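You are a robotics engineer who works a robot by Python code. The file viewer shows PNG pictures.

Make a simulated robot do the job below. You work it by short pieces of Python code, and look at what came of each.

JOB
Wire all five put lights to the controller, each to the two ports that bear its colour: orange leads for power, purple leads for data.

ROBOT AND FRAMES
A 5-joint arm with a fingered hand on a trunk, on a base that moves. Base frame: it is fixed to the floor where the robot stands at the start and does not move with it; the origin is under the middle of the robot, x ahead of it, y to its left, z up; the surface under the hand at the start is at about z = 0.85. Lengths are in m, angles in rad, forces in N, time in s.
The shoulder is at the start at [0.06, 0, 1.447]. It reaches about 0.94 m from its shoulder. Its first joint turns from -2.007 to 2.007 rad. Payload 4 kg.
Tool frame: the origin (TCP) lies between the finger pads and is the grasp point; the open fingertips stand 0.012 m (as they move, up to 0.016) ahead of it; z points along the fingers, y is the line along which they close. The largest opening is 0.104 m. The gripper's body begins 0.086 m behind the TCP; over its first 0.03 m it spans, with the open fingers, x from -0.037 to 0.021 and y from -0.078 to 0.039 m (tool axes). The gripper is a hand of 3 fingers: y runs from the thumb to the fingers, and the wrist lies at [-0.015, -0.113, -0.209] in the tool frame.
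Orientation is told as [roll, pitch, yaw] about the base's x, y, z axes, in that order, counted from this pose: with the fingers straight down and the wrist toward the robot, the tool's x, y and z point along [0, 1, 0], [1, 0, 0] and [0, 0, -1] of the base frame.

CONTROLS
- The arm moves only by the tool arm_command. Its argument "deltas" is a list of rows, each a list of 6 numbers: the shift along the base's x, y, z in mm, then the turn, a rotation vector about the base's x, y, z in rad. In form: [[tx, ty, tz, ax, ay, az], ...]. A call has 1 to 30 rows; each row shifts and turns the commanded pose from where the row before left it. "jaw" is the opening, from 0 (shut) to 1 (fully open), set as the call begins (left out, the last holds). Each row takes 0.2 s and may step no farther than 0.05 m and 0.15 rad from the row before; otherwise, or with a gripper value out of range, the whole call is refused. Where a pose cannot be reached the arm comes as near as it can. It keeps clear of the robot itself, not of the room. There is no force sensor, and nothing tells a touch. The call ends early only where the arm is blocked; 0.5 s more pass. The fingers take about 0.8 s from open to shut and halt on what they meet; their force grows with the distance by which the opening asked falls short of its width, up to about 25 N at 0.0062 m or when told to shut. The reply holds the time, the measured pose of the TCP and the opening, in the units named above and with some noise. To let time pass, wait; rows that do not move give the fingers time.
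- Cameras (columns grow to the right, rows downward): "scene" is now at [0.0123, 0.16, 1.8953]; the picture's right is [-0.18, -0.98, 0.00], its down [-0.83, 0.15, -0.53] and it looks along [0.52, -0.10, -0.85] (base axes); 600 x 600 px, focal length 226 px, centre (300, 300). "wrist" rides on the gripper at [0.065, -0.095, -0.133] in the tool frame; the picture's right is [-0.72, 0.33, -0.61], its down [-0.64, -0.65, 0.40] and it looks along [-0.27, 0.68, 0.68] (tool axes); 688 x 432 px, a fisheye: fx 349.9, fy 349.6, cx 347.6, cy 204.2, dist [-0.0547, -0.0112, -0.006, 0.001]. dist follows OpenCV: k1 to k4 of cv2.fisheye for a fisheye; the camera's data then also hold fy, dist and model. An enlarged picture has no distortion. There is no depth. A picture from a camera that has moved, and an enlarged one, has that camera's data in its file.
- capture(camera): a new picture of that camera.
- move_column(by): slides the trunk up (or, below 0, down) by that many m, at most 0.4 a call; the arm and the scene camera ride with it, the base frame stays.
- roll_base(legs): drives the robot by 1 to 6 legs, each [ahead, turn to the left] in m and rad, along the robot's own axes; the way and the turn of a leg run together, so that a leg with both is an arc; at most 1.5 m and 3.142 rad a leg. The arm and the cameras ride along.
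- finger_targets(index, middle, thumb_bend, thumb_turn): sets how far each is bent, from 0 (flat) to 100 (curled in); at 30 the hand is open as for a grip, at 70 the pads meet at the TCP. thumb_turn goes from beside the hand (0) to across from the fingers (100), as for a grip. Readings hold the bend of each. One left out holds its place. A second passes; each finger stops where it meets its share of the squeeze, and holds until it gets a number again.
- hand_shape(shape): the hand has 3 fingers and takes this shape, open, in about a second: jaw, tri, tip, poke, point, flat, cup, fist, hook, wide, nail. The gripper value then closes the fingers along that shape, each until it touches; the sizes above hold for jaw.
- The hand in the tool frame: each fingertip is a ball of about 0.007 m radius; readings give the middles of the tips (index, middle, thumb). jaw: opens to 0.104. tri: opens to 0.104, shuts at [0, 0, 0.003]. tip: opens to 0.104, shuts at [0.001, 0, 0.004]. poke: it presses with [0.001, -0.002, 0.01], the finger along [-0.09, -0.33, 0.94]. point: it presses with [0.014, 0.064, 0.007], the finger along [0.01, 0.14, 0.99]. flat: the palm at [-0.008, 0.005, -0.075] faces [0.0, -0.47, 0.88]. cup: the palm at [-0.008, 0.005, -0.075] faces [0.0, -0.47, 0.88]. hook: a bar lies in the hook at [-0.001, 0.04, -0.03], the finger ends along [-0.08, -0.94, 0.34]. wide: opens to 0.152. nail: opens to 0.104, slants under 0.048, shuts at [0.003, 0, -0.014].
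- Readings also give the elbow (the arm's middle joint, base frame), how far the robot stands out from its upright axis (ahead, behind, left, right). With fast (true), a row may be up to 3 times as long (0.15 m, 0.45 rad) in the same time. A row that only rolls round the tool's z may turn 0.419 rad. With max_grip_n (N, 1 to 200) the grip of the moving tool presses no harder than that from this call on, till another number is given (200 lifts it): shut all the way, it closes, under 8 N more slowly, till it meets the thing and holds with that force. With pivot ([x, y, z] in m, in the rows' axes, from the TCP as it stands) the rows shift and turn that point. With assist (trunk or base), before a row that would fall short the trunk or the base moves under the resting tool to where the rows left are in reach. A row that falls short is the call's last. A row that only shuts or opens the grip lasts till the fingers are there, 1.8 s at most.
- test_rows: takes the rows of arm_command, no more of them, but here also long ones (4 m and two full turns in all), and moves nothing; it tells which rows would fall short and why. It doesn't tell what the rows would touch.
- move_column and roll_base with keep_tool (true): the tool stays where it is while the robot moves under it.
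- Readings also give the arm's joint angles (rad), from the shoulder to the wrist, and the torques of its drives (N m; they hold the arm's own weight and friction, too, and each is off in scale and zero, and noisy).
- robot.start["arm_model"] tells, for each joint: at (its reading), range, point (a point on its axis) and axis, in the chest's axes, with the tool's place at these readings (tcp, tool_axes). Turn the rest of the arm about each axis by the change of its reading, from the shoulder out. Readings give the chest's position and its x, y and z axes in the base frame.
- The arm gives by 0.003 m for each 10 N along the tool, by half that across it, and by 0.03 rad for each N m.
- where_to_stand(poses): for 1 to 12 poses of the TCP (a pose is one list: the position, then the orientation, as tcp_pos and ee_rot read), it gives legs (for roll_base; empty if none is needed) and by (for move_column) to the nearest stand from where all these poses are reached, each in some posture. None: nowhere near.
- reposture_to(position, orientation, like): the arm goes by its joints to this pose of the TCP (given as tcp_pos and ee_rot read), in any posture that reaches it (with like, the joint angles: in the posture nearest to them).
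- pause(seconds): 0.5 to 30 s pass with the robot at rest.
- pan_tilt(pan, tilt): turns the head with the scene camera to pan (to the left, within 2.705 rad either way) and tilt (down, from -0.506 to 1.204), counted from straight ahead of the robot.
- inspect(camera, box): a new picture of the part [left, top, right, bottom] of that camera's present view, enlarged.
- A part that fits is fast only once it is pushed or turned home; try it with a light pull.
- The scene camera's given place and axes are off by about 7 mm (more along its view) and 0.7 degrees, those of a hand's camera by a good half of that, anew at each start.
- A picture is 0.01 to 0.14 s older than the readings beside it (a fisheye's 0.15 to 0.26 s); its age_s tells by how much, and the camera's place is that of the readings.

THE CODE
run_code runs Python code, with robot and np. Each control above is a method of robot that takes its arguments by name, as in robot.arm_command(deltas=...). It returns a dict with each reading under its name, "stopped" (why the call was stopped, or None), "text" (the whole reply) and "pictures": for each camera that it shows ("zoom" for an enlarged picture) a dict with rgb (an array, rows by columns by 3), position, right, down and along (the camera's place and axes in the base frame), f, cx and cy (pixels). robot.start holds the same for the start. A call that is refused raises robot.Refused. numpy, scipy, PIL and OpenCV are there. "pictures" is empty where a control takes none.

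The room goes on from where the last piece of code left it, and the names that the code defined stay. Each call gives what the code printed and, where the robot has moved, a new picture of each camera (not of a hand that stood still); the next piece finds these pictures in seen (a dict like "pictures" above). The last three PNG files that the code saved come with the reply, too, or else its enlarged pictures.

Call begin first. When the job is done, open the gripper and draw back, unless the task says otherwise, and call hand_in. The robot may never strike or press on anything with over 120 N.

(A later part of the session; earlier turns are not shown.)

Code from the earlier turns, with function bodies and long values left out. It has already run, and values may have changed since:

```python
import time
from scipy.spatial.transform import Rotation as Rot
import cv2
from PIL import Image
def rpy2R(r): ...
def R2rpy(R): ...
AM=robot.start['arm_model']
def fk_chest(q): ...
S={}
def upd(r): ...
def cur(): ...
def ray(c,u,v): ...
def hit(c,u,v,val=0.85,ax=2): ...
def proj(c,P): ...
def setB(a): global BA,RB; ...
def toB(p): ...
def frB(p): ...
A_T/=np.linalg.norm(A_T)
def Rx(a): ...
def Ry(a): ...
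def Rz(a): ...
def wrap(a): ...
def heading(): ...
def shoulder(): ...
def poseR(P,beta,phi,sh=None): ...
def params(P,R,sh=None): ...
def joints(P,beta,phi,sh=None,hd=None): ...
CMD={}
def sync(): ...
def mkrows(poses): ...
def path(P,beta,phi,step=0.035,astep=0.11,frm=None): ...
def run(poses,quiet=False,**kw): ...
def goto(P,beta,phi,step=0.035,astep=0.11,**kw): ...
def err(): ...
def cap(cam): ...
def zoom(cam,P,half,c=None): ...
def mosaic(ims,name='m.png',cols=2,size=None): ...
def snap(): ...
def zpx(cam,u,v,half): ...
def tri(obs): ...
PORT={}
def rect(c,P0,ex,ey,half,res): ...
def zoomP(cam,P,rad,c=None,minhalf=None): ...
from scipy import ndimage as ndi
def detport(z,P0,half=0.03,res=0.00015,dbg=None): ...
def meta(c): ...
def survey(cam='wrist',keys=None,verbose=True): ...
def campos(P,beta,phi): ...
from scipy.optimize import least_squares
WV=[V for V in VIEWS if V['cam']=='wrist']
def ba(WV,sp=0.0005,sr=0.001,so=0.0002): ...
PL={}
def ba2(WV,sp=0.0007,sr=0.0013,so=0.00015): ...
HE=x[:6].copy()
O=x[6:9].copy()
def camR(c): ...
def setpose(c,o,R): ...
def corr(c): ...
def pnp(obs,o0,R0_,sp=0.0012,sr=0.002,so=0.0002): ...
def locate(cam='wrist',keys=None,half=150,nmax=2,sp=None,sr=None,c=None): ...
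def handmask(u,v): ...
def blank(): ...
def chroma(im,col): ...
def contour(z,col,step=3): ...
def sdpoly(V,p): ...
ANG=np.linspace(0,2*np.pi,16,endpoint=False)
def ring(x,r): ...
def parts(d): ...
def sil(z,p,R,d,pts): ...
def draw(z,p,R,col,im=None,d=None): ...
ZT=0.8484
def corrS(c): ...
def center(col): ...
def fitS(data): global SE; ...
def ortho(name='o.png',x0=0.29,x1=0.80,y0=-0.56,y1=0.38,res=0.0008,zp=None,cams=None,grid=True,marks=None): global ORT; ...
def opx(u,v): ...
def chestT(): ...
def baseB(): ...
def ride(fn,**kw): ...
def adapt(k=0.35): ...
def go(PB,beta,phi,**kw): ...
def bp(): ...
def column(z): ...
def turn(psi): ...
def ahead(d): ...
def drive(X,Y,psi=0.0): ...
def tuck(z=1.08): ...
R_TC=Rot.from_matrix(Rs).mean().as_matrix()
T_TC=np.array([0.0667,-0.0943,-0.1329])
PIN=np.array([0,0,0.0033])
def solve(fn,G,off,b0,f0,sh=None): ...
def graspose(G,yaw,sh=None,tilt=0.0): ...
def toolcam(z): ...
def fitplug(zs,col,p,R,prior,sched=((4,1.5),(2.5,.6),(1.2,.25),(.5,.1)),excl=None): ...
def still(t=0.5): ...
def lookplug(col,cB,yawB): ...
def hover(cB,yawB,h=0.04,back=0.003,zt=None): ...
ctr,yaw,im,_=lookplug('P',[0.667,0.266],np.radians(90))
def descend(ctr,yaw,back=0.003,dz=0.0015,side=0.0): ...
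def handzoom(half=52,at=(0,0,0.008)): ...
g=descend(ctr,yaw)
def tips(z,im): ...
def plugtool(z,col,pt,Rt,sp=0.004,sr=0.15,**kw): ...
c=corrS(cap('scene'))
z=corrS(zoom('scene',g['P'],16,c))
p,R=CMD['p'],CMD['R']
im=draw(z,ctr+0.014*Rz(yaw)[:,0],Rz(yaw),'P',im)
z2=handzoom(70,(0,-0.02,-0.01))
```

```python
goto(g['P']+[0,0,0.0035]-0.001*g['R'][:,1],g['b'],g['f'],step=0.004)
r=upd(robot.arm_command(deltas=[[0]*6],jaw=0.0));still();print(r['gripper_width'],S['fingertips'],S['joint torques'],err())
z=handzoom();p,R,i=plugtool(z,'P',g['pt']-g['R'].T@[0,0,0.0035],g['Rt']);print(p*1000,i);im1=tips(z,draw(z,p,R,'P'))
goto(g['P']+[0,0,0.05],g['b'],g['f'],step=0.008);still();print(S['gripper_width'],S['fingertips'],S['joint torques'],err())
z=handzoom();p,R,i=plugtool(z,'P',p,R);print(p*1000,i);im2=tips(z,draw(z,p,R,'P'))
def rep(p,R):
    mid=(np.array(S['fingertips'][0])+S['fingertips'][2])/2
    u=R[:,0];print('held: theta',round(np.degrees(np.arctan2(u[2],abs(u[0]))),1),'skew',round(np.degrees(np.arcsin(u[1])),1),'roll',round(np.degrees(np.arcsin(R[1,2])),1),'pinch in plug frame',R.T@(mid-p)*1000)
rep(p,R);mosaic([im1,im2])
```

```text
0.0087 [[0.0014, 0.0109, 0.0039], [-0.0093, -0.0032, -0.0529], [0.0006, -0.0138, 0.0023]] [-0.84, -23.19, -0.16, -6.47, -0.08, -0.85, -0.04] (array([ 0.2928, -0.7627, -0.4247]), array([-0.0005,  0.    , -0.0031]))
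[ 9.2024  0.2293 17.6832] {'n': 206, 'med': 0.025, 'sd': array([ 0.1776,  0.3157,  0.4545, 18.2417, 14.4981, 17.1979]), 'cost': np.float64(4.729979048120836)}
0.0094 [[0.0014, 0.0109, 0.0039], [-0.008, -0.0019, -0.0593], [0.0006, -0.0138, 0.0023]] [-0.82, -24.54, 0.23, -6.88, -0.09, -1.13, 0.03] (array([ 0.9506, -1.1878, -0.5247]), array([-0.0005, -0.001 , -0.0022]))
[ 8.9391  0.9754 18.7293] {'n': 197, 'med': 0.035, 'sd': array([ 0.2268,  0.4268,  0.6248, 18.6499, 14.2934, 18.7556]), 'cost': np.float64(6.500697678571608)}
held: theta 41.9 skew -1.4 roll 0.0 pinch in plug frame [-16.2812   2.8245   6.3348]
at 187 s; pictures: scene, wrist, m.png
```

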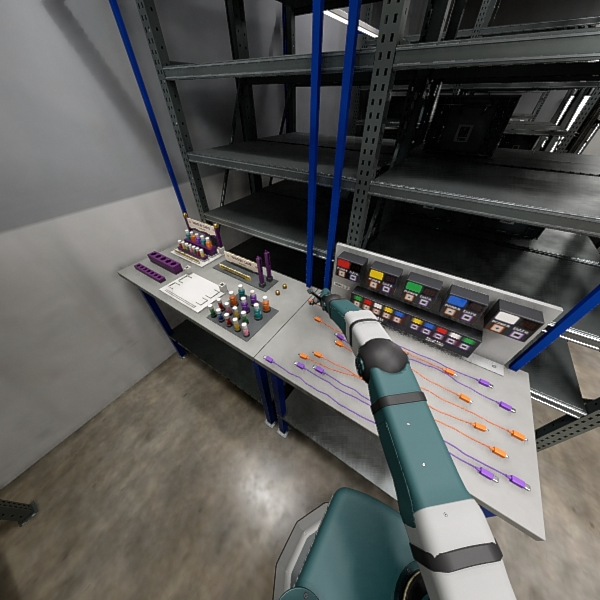

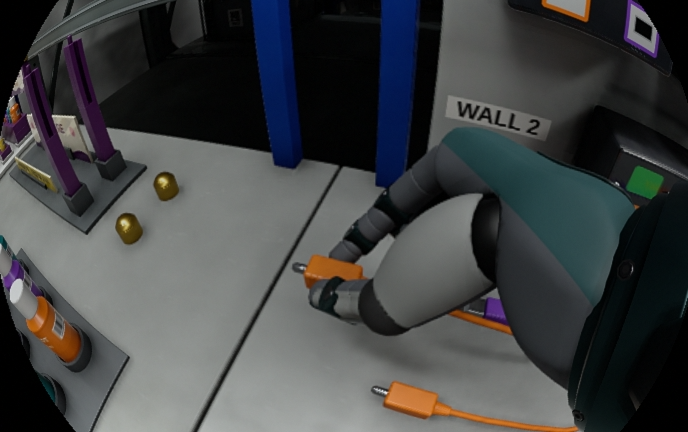

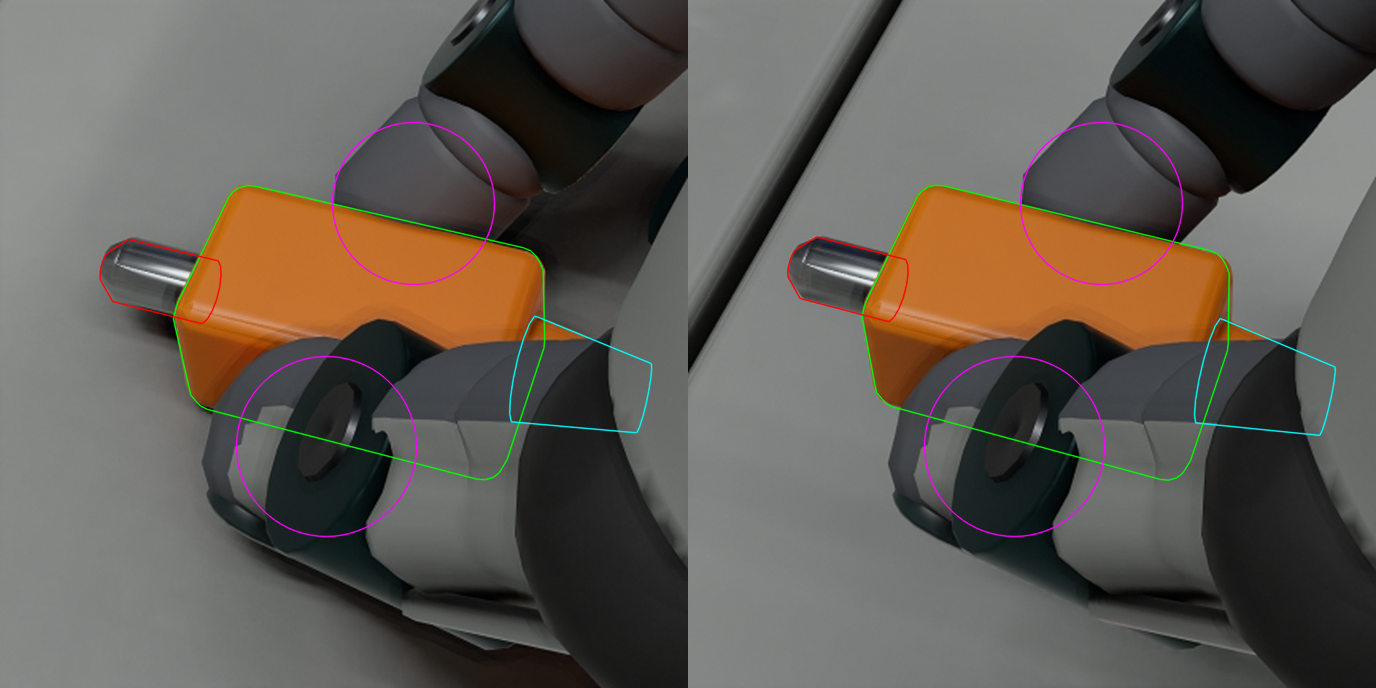

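```python
sh_=-0.003
T_TC=T_TC+sh_*A_T;HE[:3]+=sh_*(R_TC.T@A_T)
am=np.mean([V['tcp'][1]@A_T for V in WV[1:]],0);O=O+sh_*am;OB=toB(O);ZT+=sh_*am[2];print(OB,ZT)
for k in PL:PORT[k]=O+RB@PL[k]
XB=RB[:,0];YB=RB[:,1];ZB=RB[:,2]
H={}
def inhand(col=None,sp=0.003,sr=0.1,show=False,sy=0.0007,**kw):
    z=handzoom();pt,Rt=H['pt'],H['Rt'];ft=np.array(S['fingertips']);ymid=(ft[0,1]-0.0073+ft[2,1]+0.0088)/2
    def pr(p,R):
        c=p+R[:,0]*((PIN-p)@R[:,0])
        return np.r_[(p-pt)/sp,Rot.from_matrix(R@Rt.T).as_rotvec()/sr,(c[1]-ymid)/sy]
    p,R,i=fitplug([z],H['col'],pt,Rt,pr,**kw)
    if i['n']>60:H['pt'],H['Rt']=p,R
    else:print('BAD in-hand fit',i)
    H['im']=tips(z,draw(z,p,R,H['col']));H['z']=z;H['n']=i['n']
    if show:print(p*1000,'n',i['n'],i['med'],'width',S['gripper_width']);rep(p,R)
H.update(col='P',pt=p+sh_*A_T,Rt=R);inhand(show=True)
def inspose(key,gap,sh=None,f0=None):
    pt,Rt=H['pt'],H['Rt'];G=PORT[key]-gap*XB
    if H['col']=='P':fn=lambda R:(R@Rt[:,0]-XB)
    else:fn=lambda R:np.r_[2*(R@Rt[:,0]-XB),(R@Rt[:,1])@ZB]
    cfg=np.sign(Rt[0,0])
    P,R,b,f,e=solve(fn,G,pt,0.8,cfg*(1.5 if H['col']=='P' else 1.0) if f0 is None else f0,sh)
    Rp=R@Rt;return dict(P=P,R=R,b=b,f=f,e=e,q=joints(P,b,f,sh),roll=np.degrees(np.arctan2(Rp[:,1]@ZB,Rp[:,1]@YB)),cam=toB(P+R@T_TC))
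for gap in (0.05,0):print(inspose('CPgrn',gap))
```

```text
[ 0.7453 -0.1211  0.9252] 0.849738133588931
[ 9.0023 -0.8934 16.2367] n 203 0.042 width 0.0094
held: theta 41.9 skew -1.4 roll -0.0 pinch in plug frame [-14.7112   0.9031   4.4369]
{'P': array([0.6037, 0.3179, 0.9269]), 'R': array([[ 0.9214,  0.1058,  0.3739],
       [-0.3199, -0.3396,  0.8845],
       [ 0.2206, -0.9346, -0.279 ]]), 'b': np.float64(0.9032126657781259), 'f': np.float64(2.7773369515607587), 'e': np.float64(2.4980018054066022e-14), 'q': array([-0.5834,  0.8703,  0.    ,  1.4883,  0.    ,  0.1153,  2.7773]), 'roll': np.float64(69.18308815264693), 'cam': array([ 0.6393, -0.0223,  1.0692])}
{'P': array([0.6503, 0.336 , 0.9271]), 'R': array([[ 0.9186,  0.1172,  0.3775],
       [-0.3126, -0.3691,  0.8753],
       [ 0.2419, -0.922 , -0.3024]]), 'b': np.float64(0.9212474169467824), 'f': np.float64(2.7301747272475496), 'e': np.float64(9.992007221626409e-16), 'q': array([-0.5461,  0.9825,  0.    ,  1.2513,  0.    ,  0.2583,  2.7302]), 'roll': np.float64(67.23329305924942), 'cam': array([ 0.6893, -0.0174,  1.0728])}
at 187 s; pictures: 441_zoom.png
```

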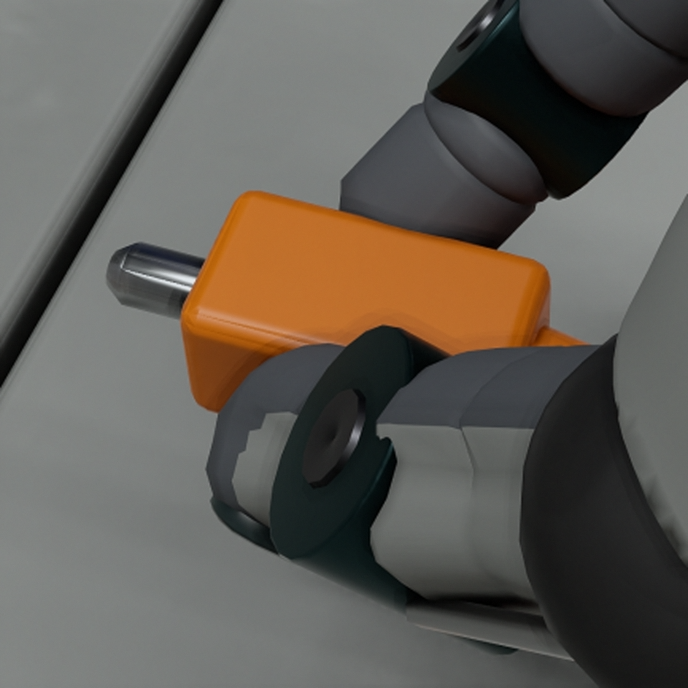

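```python
TL={'P':0.0095,'D':0.012}
def truepose(key,nmax=1):
    c=cap('wrist');cc=corr(c)
    # prior: mean of given camera pose and commanded pose
    ks=sorted(PORT,key=lambda k:np.linalg.norm(PORT[k]-PORT[key]))[:12]
    c2,i=locate(keys=ks,half=130,nmax=nmax,c=c,sp=0.0015,sr=0.002)
    Rt=camR(c2)@R_TC.T;return c2['position']-Rt@T_TC,Rt,i,c2
def measure(key,fit=True,nmax=2,verbose=True):
    still();P,R,i,c2=truepose(key,nmax)
    if fit:inhand()
    p=P+R@H['pt'];Rp=R@H['Rt'];tip=p+Rp[:,0]*TL[H['col']]
    m=dict(P=P,R=R,front=toB(p-PORT[key])*1000,tip=toB(tip-PORT[key])*1000,ang=np.degrees([np.arctan2(Rp[:,1]@ZB,Rp[:,1]@YB),-np.arcsin(Rp[:,0]@ZB),np.arcsin(Rp[:,0]@YB)]),n=i['n'],keys=list(i['obs']))
    if verbose:print('tip',m['tip'].round(2),'front',m['front'].round(2),'roll/pitch/yaw',m['ang'].round(1),'ports',i['n'],round(i['e'],2),'fit',H['n'],'off',(toB(P-CMD['p'])*1000).round(1))
    # overlay target port
    z=H['z'];zz=setpose(z,c2['position'],camR(c2));im=H['im']
    hw,hh=((0.0033,0.0033) if key[1]=='P' else (0.0065,0.0045))
    pts=[PORT[key]+hw*np.cos(a)*YB+hh*np.sin(a)*ZB for a in ANG] if key[1]=='P' else [PORT[key]+a*hw*YB+b*hh*ZB for a,b in((1,1),(1,-1),(-1,-1),(-1,1))]
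    cv2.polylines(im,[np.round((proj(zz,pts)-.5)*16).astype(np.int32)],True,(0,128,255),1,cv2.LINE_AA,4)
    return m
b,f=bp();p=toB(CMD['p']);go([p[0]-0.01,p[1]-0.03,0.95],b,f)
I=inspose('CPgrn',0.07);go(toB(I['P'])+[0,0,0.02],I['b'],I['f'],step=0.02)
I=inspose('CPgrn',0.03);go(toB(I['P']),I['b'],I['f'],step=0.01)
m=measure('CPgrn');print(m['keys']);rep(H['pt'],H['Rt']);Image.fromarray(H['im']).save('v.png')
```

```text
tip [-20.71  -0.96  -1.52] front [-30.21  -0.86  -1.44] roll/pitch/yaw [69.   0.5 -0.7] ports 4 0.24 fit 209 off [-0.6  0.  -1.3]
['LPyel', 'CPgrn', 'CPred', 'CPwht']
held: theta 41.6 skew -0.7 roll 0.6 pinch in plug frame [-14.1264   0.5153   4.0006]
at 194 s; pictures: scene, wrist, v.png
```

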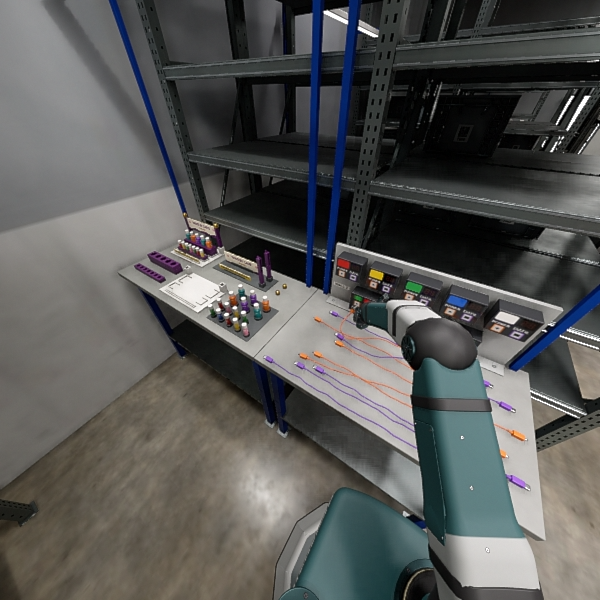

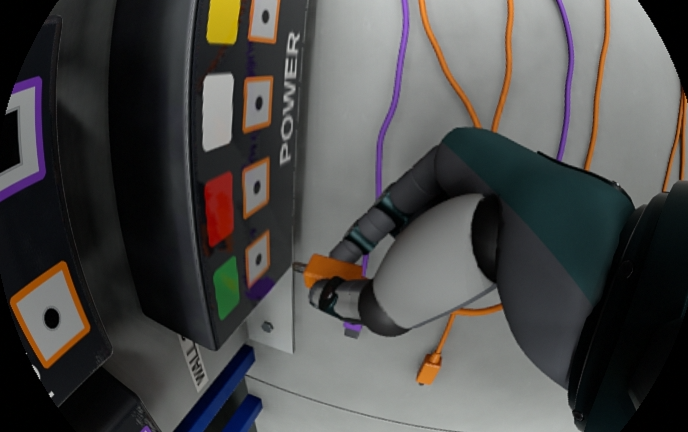

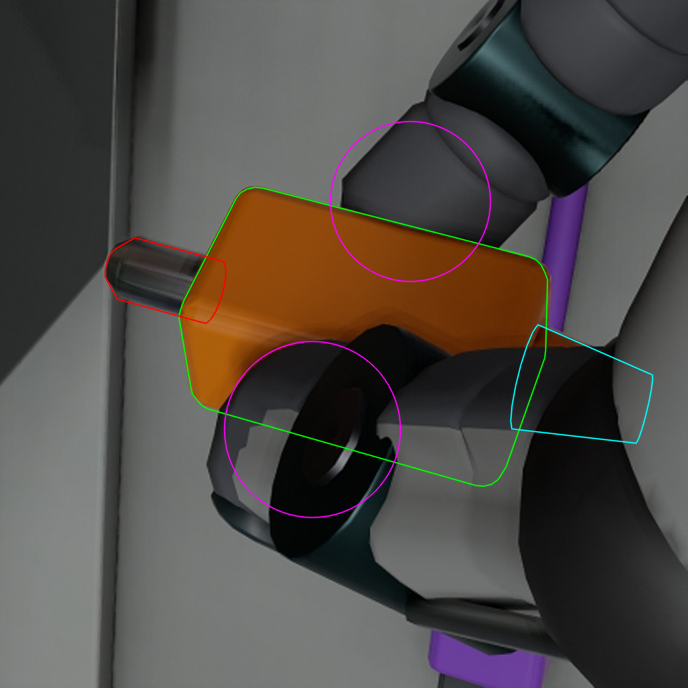

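```python
def shift(dB,db=0,df=0,step=0.004,**kw):
    """move the plug front by dB (bench axes) keeping its axis direction"""
    pt,Rt=H['pt'],H['Rt'];G=CMD['p']+CMD['R']@pt+frB(dB);b,f=bp();Rp=CMD['R']@Rt
    fn=(lambda R:R@Rt[:,0]-Rp[:,0]) if H['col']=='P' else (lambda R:np.r_[2*(R@Rt[:,0]-Rp[:,0]),(R@Rt[:,1]-Rp[:,1])@ZB])
    P,R,b,f,e=solve(fn,G,pt,b,f);return goto(P,b,f,step=step,**kw)
def servo(key,gap,n=3,tol=0.35,bias=(0,0)):
    """gap: tip to face"""
    for k in range(n):
        m=measure(key);want=np.array([-gap*1000,*bias]);e=m['tip']-want
        if np.abs(e[1:]).max()<tol and abs(e[0])<1 and (k>0 or np.abs(m['ang'][1:]).max()<1.5):return m
        # offset between true and commanded pose is taken as constant
        dR=m['R']@CMD['R'].T;Rt=H['Rt'];tp=H['pt']+Rt[:,0]*TL[H['col']]
        G=CMD['p']+CMD['R']@tp-frB(e/1000);b,f=bp()
        fn=(lambda R:dR@R@Rt[:,0]-XB) if H['col']=='P' else (lambda R:np.r_[2*(dR@R@Rt[:,0]-XB),(dR@R@Rt[:,1])@ZB])
        if k>0:
            Rp=CMD['R']@Rt;fn=(lambda R:R@Rt[:,0]-Rp[:,0]) if H['col']=='P' else (lambda R:np.r_[2*(R@Rt[:,0]-Rp[:,0]),(R@Rt[:,1]-Rp[:,1])@ZB])
        P,R,b,f,_=solve(fn,G,tp,b,f)
        if np.linalg.norm(P-CMD['p'])<0.0015:goto(P-0.003*XB,b,f)
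        goto(P,b,f,step=0.005)
    return measure(key)
def aim(P):
    d=np.asarray(P)-(np.array(S['chest position'])+np.array(S['chest axes']).T@[0.012,0.16,0.448])
    upd(robot.pan_tilt(pan=float(wrap(np.arctan2(d[1],d[0])-heading())),tilt=float(np.clip(np.arctan2(-d[2],np.hypot(d[0],d[1])),0,1.2))))
def sceneview(key,m=None,half=16):
    c=corrS(cap('scene'));z=corrS(zoom('scene',PORT[key]-0.02*XB,half,c));im=z['rgb'].copy()
    if m is not None:draw(z,m['P']+m['R']@H['pt'],m['R']@H['Rt'],H['col'],im)
    for k in PORT:
        u,v=proj(z,PORT[k])[0];cv2.drawMarker(im,(int(u),int(v)),(0,255,255),0,8)
    return im
aim(PORT['CPgrn'])
m=servo('CPgrn',0.0025);mosaic([H['im'],sceneview('CPgrn',m)])
```

```text
tip [-20.71  -0.92  -1.47] front [-30.21  -0.82  -1.39] roll/pitch/yaw [69.1  0.4 -0.6] ports 4 0.24 fit 209 off [-0.6  0.1 -1.2]
tip [-2.04 -0.54  0.34] front [-11.54  -0.41   0.26] roll/pitch/yaw [68.  -0.5 -0.8] ports 3 0.47 fit 208 off [ 0.1  0.2 -1.6]
tip [-3.28 -0.95  0.66] front [-12.78  -0.77   0.76] roll/pitch/yaw [68.8  0.6 -1.1] ports 4 5.94 fit 197 off [-0.9 -0.5 -0.9]
tip [-1.33  1.37 -0.87] front [-10.82   1.61  -0.75] roll/pitch/yaw [68.9  0.8 -1.5] ports 3 0.59 fit 197 off [ 0.2  1.1 -1.7]
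at 201 s; pictures: scene, wrist, m.png
```

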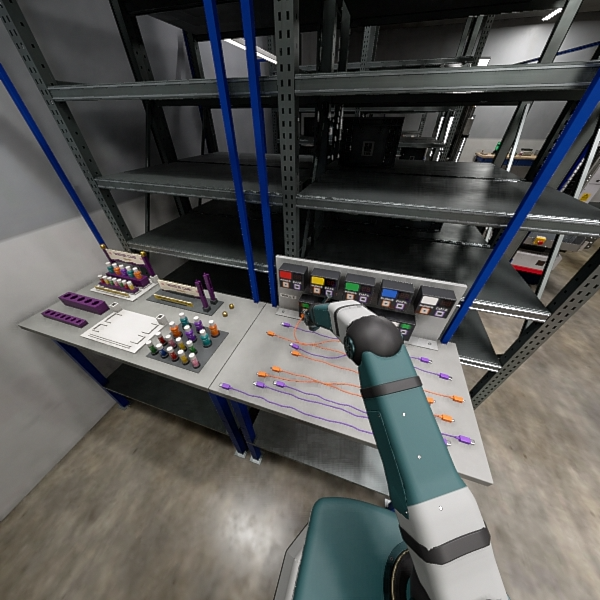

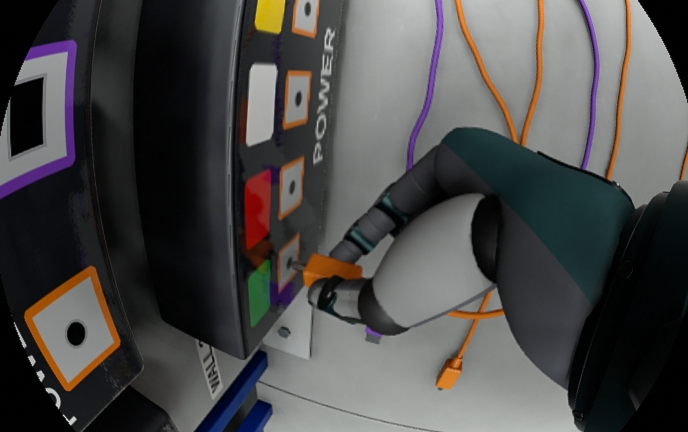

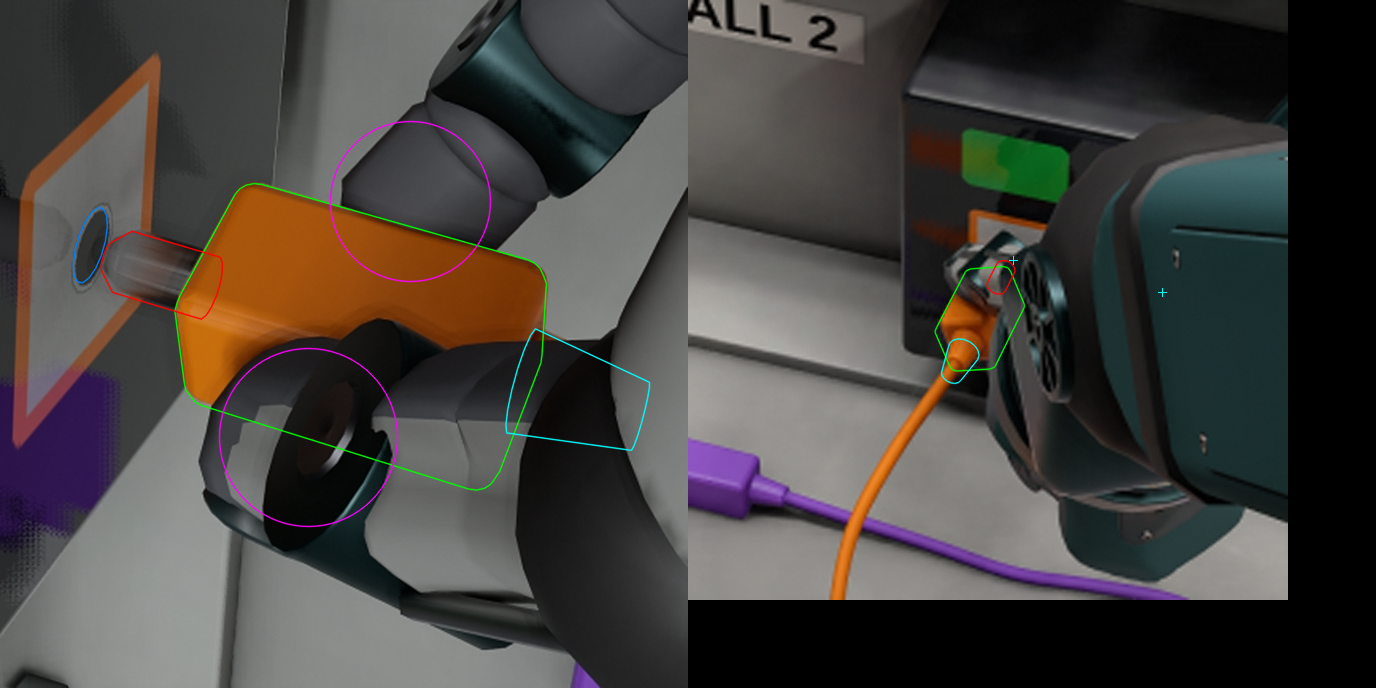

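```python
HB={'P':0.01165,'D':0.01175}
def edgeobs(c,rng=0.005,keys=None):
    im=c['rgb'];Hh,W=im.shape[:2];out=[];ss=np.arange(-rng-0.003,rng+0.003+1e-9,0.0001);f=im.astype(np.float32)
    ch={'P':f[...,0]-f[...,2],'D':f[...,2]-f[...,1]};mn=f.min(2)
    for k,P in PORT.items():
        if keys and k not in keys:continue
        d=P-c['position']
        if d@c['along']<0.4*np.linalg.norm(d):continue
        u,v=proj(c,P)[0]
        if not(-150<u<W+150 and -150<v<Hh+150):continue
        for n,t in((YB,ZB),(-YB,ZB),(ZB,YB),(-ZB,YB)):
            base=P+n*HB[k[1]]+np.linspace(-0.008,0.008,6)[:,None]*t
            uv=(proj(c,(base[:,None]+ss[None,:,None]*n).reshape(-1,3)).reshape(6,len(ss),2)-0.5).astype(np.float32)
            ok=(uv[...,0].min(1)>0)&(uv[...,0].max(1)<W-1)&(uv[...,1].min(1)>0)&(uv[...,1].max(1)<Hh-1)
            if not ok.any():continue
            a=cv2.remap(ch[k[1]],uv[...,0],uv[...,1],cv2.INTER_LINEAR);g=cv2.remap(mn,uv[...,0],uv[...,1],cv2.INTER_LINEAR)
            for j in np.nonzero(ok)[0]:
                du=(uv[j,-1]-uv[j,0])/(ss[-1]-ss[0]);tt=proj(c,np.array([base[j]+0.001*t,base[j]]));tt=tt[0]-tt[1];tt/=np.linalg.norm(tt)
                sc=abs(du[0]*tt[1]-du[1]*tt[0])/1000   # px per mm across the line
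                if sc<1.0:continue
                w=int(np.clip(14+12/sc,16,28));p=ndi.uniform_filter1d(a[j],7);L=len(p)
                sco=p[w:-w]-np.maximum(p[:-2*w],p[2*w:]);sco=np.where(g[j][:-2*w]>g[j][2*w:]+15,sco,-99);i=int(np.argmax(sco))
                if sco[i]<22:continue
                seg=a[j][i:i+2*w+1];lo=max(p[i],p[i+2*w]);wt=np.clip(seg-(lo+0.3*sco[i]),0,0.45*sco[i]);s=(wt*ss[i:i+2*w+1]).sum()/wt.sum()
                o=base[j]+s*n-c['position'];out.append((base[j],n,camR(c).T@o/np.linalg.norm(o),sc,k,s))
    return out
def edgepnp(cs,o0,R0_,sp=0.0015,sr=0.002,keys=None):
    o,R=o0,R0_
    for rng,fs in((0.005,2.0),(0.0015,1.0)):
        ob=[]
        for c in cs:
            e=edgeobs(setpose(c,o,R),rng,keys);sg=0.25 if c.get('model')=='fisheye' else 0.5
            ob+=[x+(sg,) for x in e]
        if len(ob)<8:return o0,R0_,dict(n=0,rms=9,ports=[],sd=np.ones(6)*9)
        Bp=np.array([x[0] for x in ob]);N=np.array([x[1] for x in ob]);D=np.array([x[2] for x in ob]);w=np.array([x[3]/x[6] for x in ob])
        def rs(d):
            Rn=Rot.from_rotvec(d[3:]).as_matrix()@R0_;on=o0+d[:3];Dw=D@Rn.T;t=((Bp-on)@XB)/(Dw@XB)
            return (((on+Dw*t[:,None]-Bp)*N).sum(1))*1000*w
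        def f(d):
            r=rs(d);return np.r_[np.sign(r)*np.sqrt(np.log1p((r/fs)**2))*fs*0.6,d[:3]/sp,d[3:]/sr]
        x=np.r_[o-o0,Rot.from_matrix(R@R0_.T).as_rotvec()]
        if rng>0.003:x=least_squares(lambda d:np.r_[rs(d)*0.3,d[:3]/sp,d[3:]/sr],x,x_scale=0.001,loss='soft_l1').x
        s=least_squares(f,x,x_scale=0.001);o=o0+s.x[:3];R=Rot.from_rotvec(s.x[3:]).as_matrix()@R0_
    r=rs(s.x);good=np.abs(r)<2
    return o,R,dict(n=int(good.sum()),tot=len(r),rms=round(float(np.sqrt(np.mean(r[good]**2))),2),ports=sorted({x[4] for x,g_ in zip(ob,good) if g_}),d=s.x*1000,sd=np.sqrt(np.diag(np.linalg.inv(s.jac.T@s.jac)))*1000,bias={t:round(float(np.median([ri/wi for ri,wi,x in zip(r,w,ob) if x[4][1]==t] or [0])),2) for t in 'PD'})
for k in range(3):
    t=time.time();c=cap('wrist');cc=corr(c);z=handzoom();o,R,i=edgepnp([c,z],cc['position'],camR(cc));Rt=R@R_TC.T;P=o-Rt@T_TC
    print(toB(P-CMD['p'])*1000,i,round(time.time()-t,1))
    o,R,i=edgepnp([c],CMD['p']+CMD['R']@T_TC,CMD['R']@R_TC);Rt=R@R_TC.T;P=o-Rt@T_TC
    print('  fisheye only, other prior',toB(P-CMD['p'])*1000,i['n'],i['rms'])
    shift([-0.002,0,0]);still()
blank()
```

```text
numpy/_core/fromnumeric.py:3860: RuntimeWarning: Mean of empty slice.
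  return _methods._mean(a, axis=axis, dtype=dtype,
numpy/_core/_methods.py:144: RuntimeWarning: invalid value encountered in scalar divide
  ret = ret.dtype.type(ret / rcount)
[ 0.7744 -0.043  -0.7597] {'n': 0, 'tot': 104, 'rms': nan, 'ports': [], 'd': array([-0.,  0., -0.,  0.,  0.,  0.]), 'sd': array([0.6855, 0.6975, 0.8644, 1.9479, 1.9499, 1.9714]), 'bias': {'P': 1.42, 'D': -0.89}} 4.6
  fisheye only, other prior [-0.4161  0.8362 -1.2856] 52 0.69
[ 1.9779 -0.6216 -0.9884] {'n': 0, 'tot': 61, 'rms': nan, 'ports': [], 'd': array([-0.,  0., -0., -0., -0.,  0.]), 'sd': array([1.1746, 0.6773, 1.0543, 1.9537, 1.9902, 1.9908]), 'bias': {'P': -0.51, 'D': -1.24}} 4.4
  fisheye only, other prior [-0.2996  0.3935 -1.414 ] 54 0.8
[-0.2091  0.1746 -1.5714] {'n': 4, 'tot': 104, 'rms': 1.57, 'ports': ['CPwht', 'CPyel'], 'd': array([-0.,  0., -0.,  0., -0., -0.]), 'sd': array([0.3048, 0.3814, 0.3459, 1.7698, 1.6419, 1.6649]), 'bias': {'P': 0.63, 'D': -0.31}} 4.8
  fisheye only, other prior [-0.3722  0.9206 -1.6189] 55 0.86
at 205 s; pictures: scene, wrist, x.png
```

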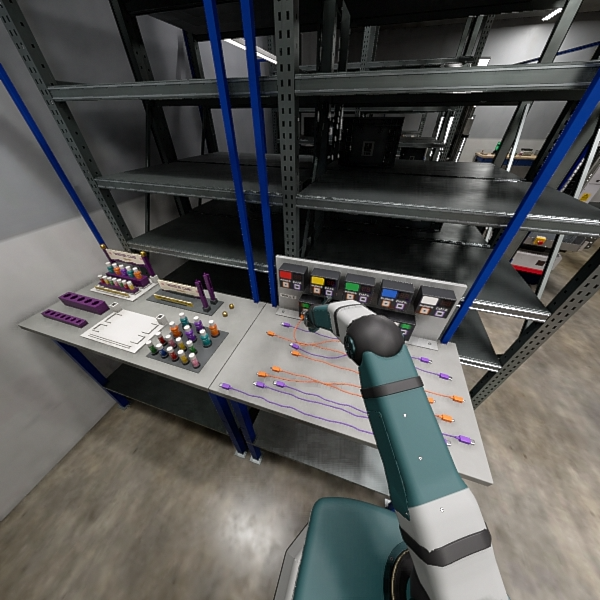

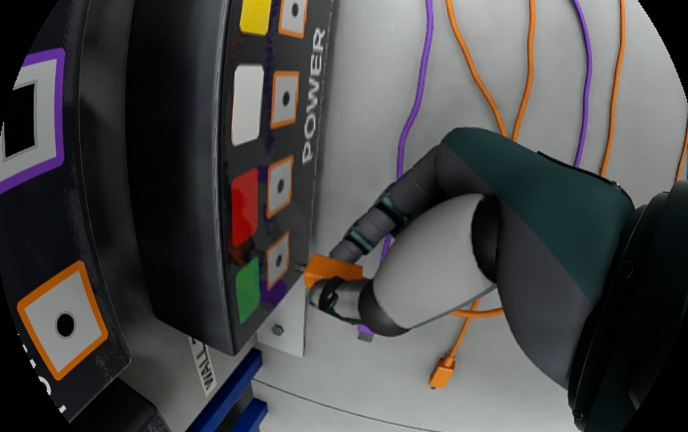

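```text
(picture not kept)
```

```python
def edgepnp(cs,o0,R0_,sp=0.0015,sr=0.002,keys=None):
    o,R=o0,R0_;x=np.zeros(6);Wp=np.r_[[1/sp]*3,[1/sr]*3]
    for rng,fss in((0.005,(20,8,3,1.5)),(0.0015,(3,1.5,1,1))):
        ob=[]
        for c in cs:
            e=edgeobs(setpose(c,o,R),rng,keys);sg=0.25 if c.get('model')=='fisheye' else 0.6
            ob+=[x_+(sg,) for x_ in e]
        if len(ob)<8:return o0,R0_,dict(n=0,rms=9,ports=[],sd=np.ones(6)*9)
        Bp=np.array([a[0] for a in ob]);N=np.array([a[1] for a in ob]);D=np.array([a[2] for a in ob]);w=np.array([1/np.hypot(a[6]/a[3],0.04) for a in ob])
        def rs(d):
            Rn=Rot.from_rotvec(d[3:]).as_matrix()@R0_;on=o0+d[:3];Dw=D@Rn.T;t=((Bp-on)@XB)/(Dw@XB)
            return (((on+Dw*t[:,None]-Bp)*N).sum(1))*1000*w
        for fs in fss:
            for _ in range(3):
                r=rs(x);J=np.array([(rs(x+1e-6*e)-r)/1e-6 for e in np.eye(6)]).T;q=0.4/(1+(r/fs)**2)
                A=J.T@(J*q[:,None])+np.diag(Wp**2);x=x-np.linalg.solve(A,J.T@(q*r)+Wp**2*x)
        o=o0+x[:3];R=Rot.from_rotvec(x[3:]).as_matrix()@R0_
    r=rs(x);good=np.abs(r)<2
    return o,R,dict(n=int(good.sum()),tot=len(r),rms=round(float(np.sqrt(np.mean(r[good]**2))),2),ports=sorted({a[4] for a,g_ in zip(ob,good) if g_}),d=x*1000,sd=np.sqrt(np.diag(np.linalg.inv(A)))*1000,bias={t:round(float(np.median([ri/wi for ri,wi,a in zip(r,w,ob) if a[4][1]==t] or [0])),2) for t in 'PD'})
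c=cap('wrist');cc=corr(c);z=handzoom();z2=zpx('wrist',110,260,110)
for it in range(3):
    o,R,i=edgepnp([c,z,z2],cc['position'],camR(cc));Rt=R@R_TC.T;P=o-Rt@T_TC;print(toB(P-CMD['p'])*1000,i)
    for t in 'PD':HB[t]+=i['bias'][t]/1000
print(HB)
for cs in([c],[c,z],[z]):
    o,R,i=edgepnp(cs,CMD['p']+CMD['R']@T_TC,CMD['R']@R_TC);Rt=R@R_TC.T;P=o-Rt@T_TC;print(toB(P-CMD['p'])*1000,i['n'],i['rms'])
blank()
```

```text
[-0.3081  0.3745 -1.7692] {'n': 115, 'tot': 196, 'rms': 0.91, 'ports': ['CPgrn', 'CPred', 'CPwht', 'CPyel', 'LDred', 'LDyel', 'LPred', 'LPyel'], 'd': array([-1.1732,  1.094 , -0.8317, -1.6638,  1.8449, -1.3975]), 'sd': array([0.1   , 0.0845, 0.0674, 0.554 , 0.5475, 0.7851]), 'bias': {'P': 0.32, 'D': 0.24}}
[-0.2407  0.5336 -1.9371] {'n': 187, 'tot': 195, 'rms': 0.67, 'ports': ['CPgrn', 'CPred', 'CPwht', 'CPyel', 'LDred', 'LDyel', 'LPred', 'LPyel'], 'd': array([-1.3609,  0.9119, -1.2558,  0.7807, -0.1188, -0.5204]), 'sd': array([0.0759, 0.0625, 0.0509, 0.398 , 0.4132, 0.5622]), 'bias': {'P': -0.02, 'D': 0.03}}
[-0.2334  0.5548 -1.9414] {'n': 192, 'tot': 195, 'rms': 0.71, 'ports': ['CPgrn', 'CPred', 'CPwht', 'CPyel', 'LDred', 'LDyel', 'LPred', 'LPyel'], 'd': array([-1.3675,  0.9441, -1.253 ,  0.7131, -0.028 , -0.7009]), 'sd': array([0.0744, 0.0609, 0.0498, 0.3934, 0.4036, 0.5526]), 'bias': {'P': -0.0, 'D': 0.02}}
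{'P': 0.011950000000000002, 'D': 0.01204}
[-0.3736  0.5611 -1.8276] 87 0.71
[-0.2238  0.6098 -1.8411] 102 0.79
[-0.4709  0.2135 -1.4036] 14 0.28
at 205 s; pictures: x.png
```

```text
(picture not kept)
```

```python
HB={'P':0.012,'D':0.012}
def measure(key,fit=True,verbose=True,extra=False):
    still();c=cap('wrist');cc=corr(c)
    if fit:inhand();z=H['z']
    else:z=handzoom();H['z']=z;H['im']=draw(z,H['pt'],H['Rt'],H['col'])
    o0=(cc['position']+CMD['p']+CMD['R']@T_TC)/2
    o,Rc,i=edgepnp([c,z],o0,camR(cc));R=Rc@R_TC.T;P=o-R@T_TC
    p=P+R@H['pt'];Rp=R@H['Rt'];tip=p+Rp[:,0]*TL[H['col']]
    m=dict(P=P,R=R,front=toB(p-PORT[key])*1000,tip=toB(tip-PORT[key])*1000,ang=np.degrees([np.arctan2(Rp[:,1]@ZB,Rp[:,1]@YB),-np.arcsin(Rp[:,0]@ZB),np.arcsin(Rp[:,0]@YB)]),n=i['n'])
    if verbose:print('tip',m['tip'].round(2),'front',m['front'].round(2),'rpy',m['ang'].round(1),'edges',i['n'],i['rms'],'fit',H['n'],'off',(toB(P-CMD['p'])*1000).round(1))
    zz=setpose(z,o,Rc);im=H['im'];hw,hh=((0.0033,0.0033) if key[1]=='P' else (0.0065,0.0045))
    pts=[PORT[key]+hw*np.cos(a)*YB+hh*np.sin(a)*ZB for a in ANG] if key[1]=='P' else [PORT[key]+a*hw*YB+b*hh*ZB for a,b in((1,1),(1,-1),(-1,-1),(-1,1))]
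    cv2.polylines(im,[np.round((proj(zz,pts)-.5)*16).astype(np.int32)],True,(0,128,255),1,cv2.LINE_AA,4)
    return m
JI=[0,1,3,5,6];TSD=np.array([0.35,0.3,0.35,0.04,0.04])
def jac(P):
    q=S['joint angles'];T=np.eye(4);T[:3,3],T[:3,:3]=chestT();J=[]
    for i in JI:
        a=np.array(AM['axis'][i]);a=a/np.linalg.norm(a);p=np.array(AM['point'][i])
        J.append(np.cross(T[:3,:3]@a,P-(T[:3,:3]@p+T[:3,3])))
        R=Rot.from_rotvec(a*(q[i]-AM['at'][i])).as_matrix();M=np.eye(4);M[:3,:3]=R;M[:3,3]=p-R@p;T=T@M
    return np.array(J)
def torq(n=3):
    t=[]
    for _ in range(n):still();t.append(np.array(S['joint torques'])[JI])
    return np.mean(t,0)
def force(t0,n=2,pt=None):
    t=torq(n);J=jac(CMD['p']+CMD['R']@(H['pt'] if pt is None else pt))
    return toB(np.linalg.lstsq(J/TSD[:,None],(t-t0)/TSD,rcond=None)[0])
m=servo('CPgrn',0.002)
t0=torq(5);tot=0
for k in range(12):
    shift([0.0015,0,0]);tot+=1.5;F=force(t0);print(tot,F.round(1),err()[0].round(1))
    if np.linalg.norm(F)>10:break
m=measure('CPgrn');Image.fromarray(H['im']).save('v.png')
```

```text
tip [-8.02  1.54 -1.  ] front [-17.52   1.62  -1.08] rpy [67.9 -0.4 -0.5] edges 102 0.84 fit 212 off [-0.2  0.6 -1.9]
tip [-2.55  0.18  0.44] front [-12.05   0.22   0.37] rpy [67.2 -0.5 -0.2] edges 100 0.85 fit 209 off [-0.8  0.8 -1.7]
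tip [-1.84 -0.87 -0.13] front [-11.34  -0.69  -0.03] rpy [68.2  0.6 -1.1] edges 98 0.8 fit 196 off [-0.9  0.5 -1.6]
tip [-1.45  0.46  0.02] front [-10.95   0.63   0.14] rpy [68.4  0.7 -1. ] edges 105 0.88 fit 196 off [-0.4  0.9 -1.6]
1.5 [-0.4  0.3  0.2] [0.7 0.7 0.2]
3.0 [-0.9 -0.1  0.6] [ 1.2  0.1 -0.3]
4.5 [ 1.1 -0.2  1.1] [ 0.5 -0.1 -0.6]
6.0 [ 1.6 -0.5  2.1] [ 0.3  0.1 -0.4]
7.5 [4.3 0.5 1.1] [-0.7 -0.  -0.7]
9.0 [4.9 0.6 1.2] [-1.7  0.4 -1.4]
10.5 [6.6 0.5 1.4] [-2.6  0.7 -0.3]
12.0 [8.5 0.8 2.2] [-2.7 -0.  -1. ]
13.5 [10.4  1.3  1.7] [-3.5 -1.5 -0.5]
tip [ 5.36  1.52 -1.34] front [-4.1   0.77 -1.03] rpy [66.8  1.9  4.5] edges 91 0.81 fit 182 off [-5.  -0.  -1.5]
at 228 s; pictures: scene, wrist, v.png
```

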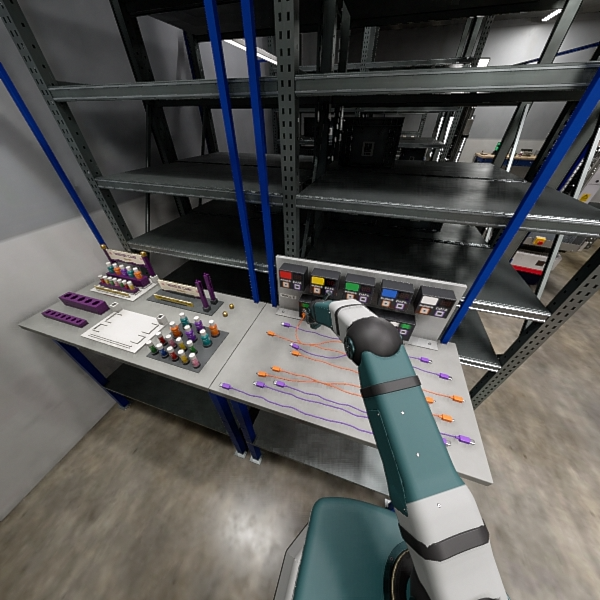

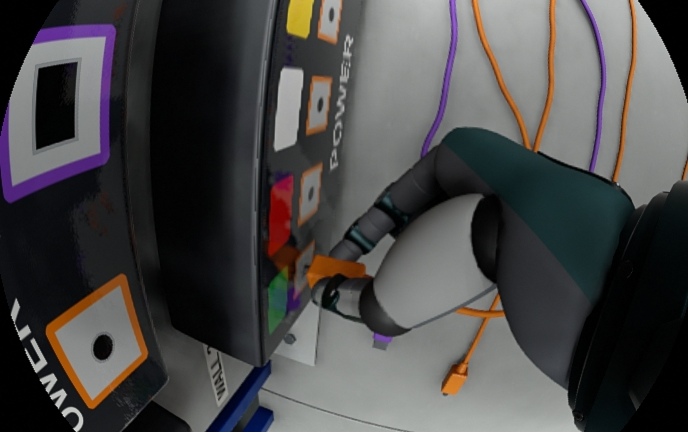

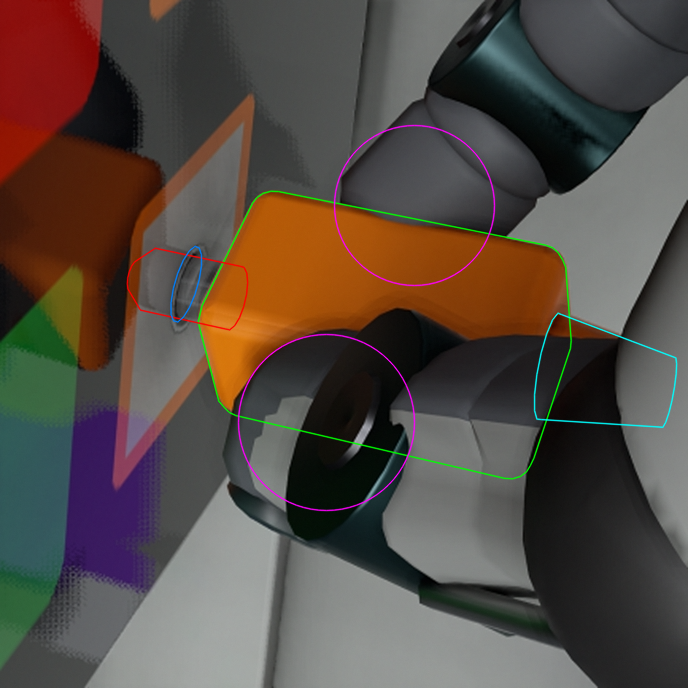

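```python
shift([0,0.0015,0.0005]);print(force(t0).round(1));m=measure('CPgrn')
for k in range(6):
    shift([0.0015,0,0]);tot+=1.5;F=force(t0);print(tot,F.round(1),err()[0].round(1))
    m=measure('CPgrn')
    if np.linalg.norm(F)>20 or m['front'][0]>-0.4:break
Image.fromarray(H['im']).save('v.png')
```

```text
[10.9  1.5  2.8]
tip [ 5.72  1.56 -1.45] front [-3.75  1.09 -0.94] rpy [67.6  3.1  2.8] edges 94 0.83 fit 174 off [-4.9 -0.6 -1.8]
15.0 [11.3  1.5  3.1] [-5.4 -1.4 -0.9]
tip [ 5.86  1.59 -1.5 ] front [-3.62  1.12 -0.98] rpy [67.6  3.1  2.9] edges 93 0.83 fit 174 off [-6.2 -0.6 -1.7]
16.5 [9.4 0.9 2.9] [-3.5 -2.2 -2.5]
tip [ 9.33  1.73 -1.93] front [-0.14  1.22 -1.26] rpy [68.4  4.1  3.1] edges 78 0.78 fit 176 off [-4.5 -0.3 -2.2]
at 234 s; pictures: scene, wrist, v.png
```

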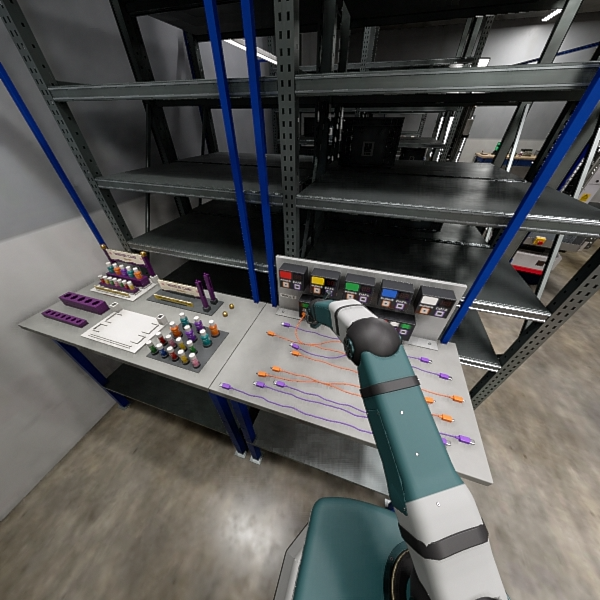

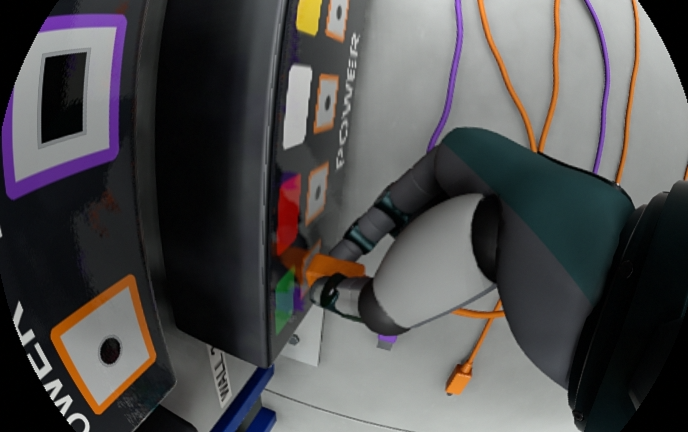

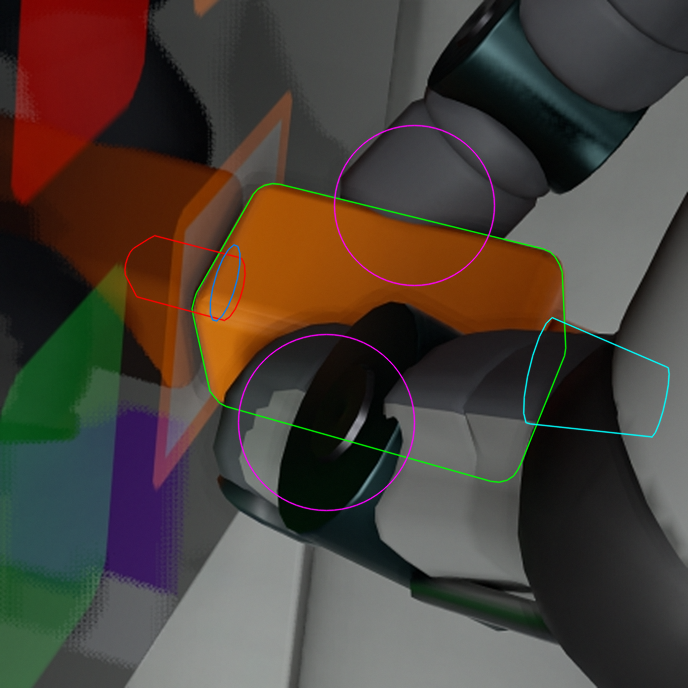

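```python
shift([0.003,0,0]);print('press',force(t0).round(1));m=measure('CPgrn')
for k in range(8):
    shift([-0.002,0,0]);F=force(t0);print(F.round(1))
    if F[0]<-2.5:break
m=measure('CPgrn');im1=H['im']
shift([0.003,0,0]);print(force(t0).round(1))
upd(robot.arm_command(deltas=[[0]*6],jaw=0.27));still();print(S['fingertips'])
H['pt']=m['R'].T@(PORT['CPgrn']-(m['P']+0.002*XB))
b,f=bp();goto(CMD['p']-CMD['R']@np.array([0,0,0.02]),b,f,step=0.005);still()
def seated(key,roll=None):
    still();c=cap('wrist');cc=corr(c);z=zoomP('wrist',PORT[key]-0.015*XB,0.028,cc)
    o,Rc,i=edgepnp([c,z],(cc['position']+CMD['p']+CMD['R']@T_TC)/2,camR(cc));z=setpose(z,o,Rc)
    R0_=RB@Rx(np.radians(roll or 0));p0=PORT[key]-0.0005*XB
    def pr(p,R):
        e=toB(p-p0);w=toB(Rot.from_matrix(R@R0_.T).as_rotvec());return np.r_[e/[0.004,0.0005,0.0005],w/[0.3,0.05,0.05]]
    p,R,j=fitplug([z],key[1],p0,R0_,pr,sched=((2.5,.6),(1.2,.25),(.5,.1)),excl=lambda z,c:np.zeros(len(c),bool))
    print(key,'front',(toB(p-PORT[key])*1000).round(2),'rpy',np.degrees(Rot.from_matrix(RB.T@R).as_euler('xyz')).round(1),j['n'],j['med'],'edges',i['n'])
    return draw(z,p,R,key[1]),toB(p-PORT[key])*1000,j['n']
im2,_,_=seated('CPgrn',68);mosaic([im1,im2])
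```

```text
press [13.3  0.4  3.4]
tip [ 9.77  1.84 -2.07] front [ 0.3   1.33 -1.57] rpy [66.5  3.1  3.1] edges 76 0.79 fit 173 off [-6.6 -0.4 -2.6]
[10.2  0.1  3.3]
[ 7.  -0.2  3.4]
[ 4.  -1.1  3.4]
[-0.1 -2.1  3.7]
[-4.  -1.6  3.6]
tip [ 9.38  1.23 -1.4 ] front [-0.08  1.17 -0.56] rpy [71.6  5.1  0.4] edges 83 0.86 fit 166 off [ 1.   0.7 -2.5]
[ 0.9 -0.1  3.7]
[[-0.0003, 0.0221, 0.0044], [-0.0092, -0.0041, -0.0468], [0.0001, -0.0227, 0.0021]]
CPgrn front [-0.11  0.55 -0.03] rpy [62.8  1.4  0.8] 218 0.045 edges 97
at 250 s; pictures: scene, wrist, m.png
```

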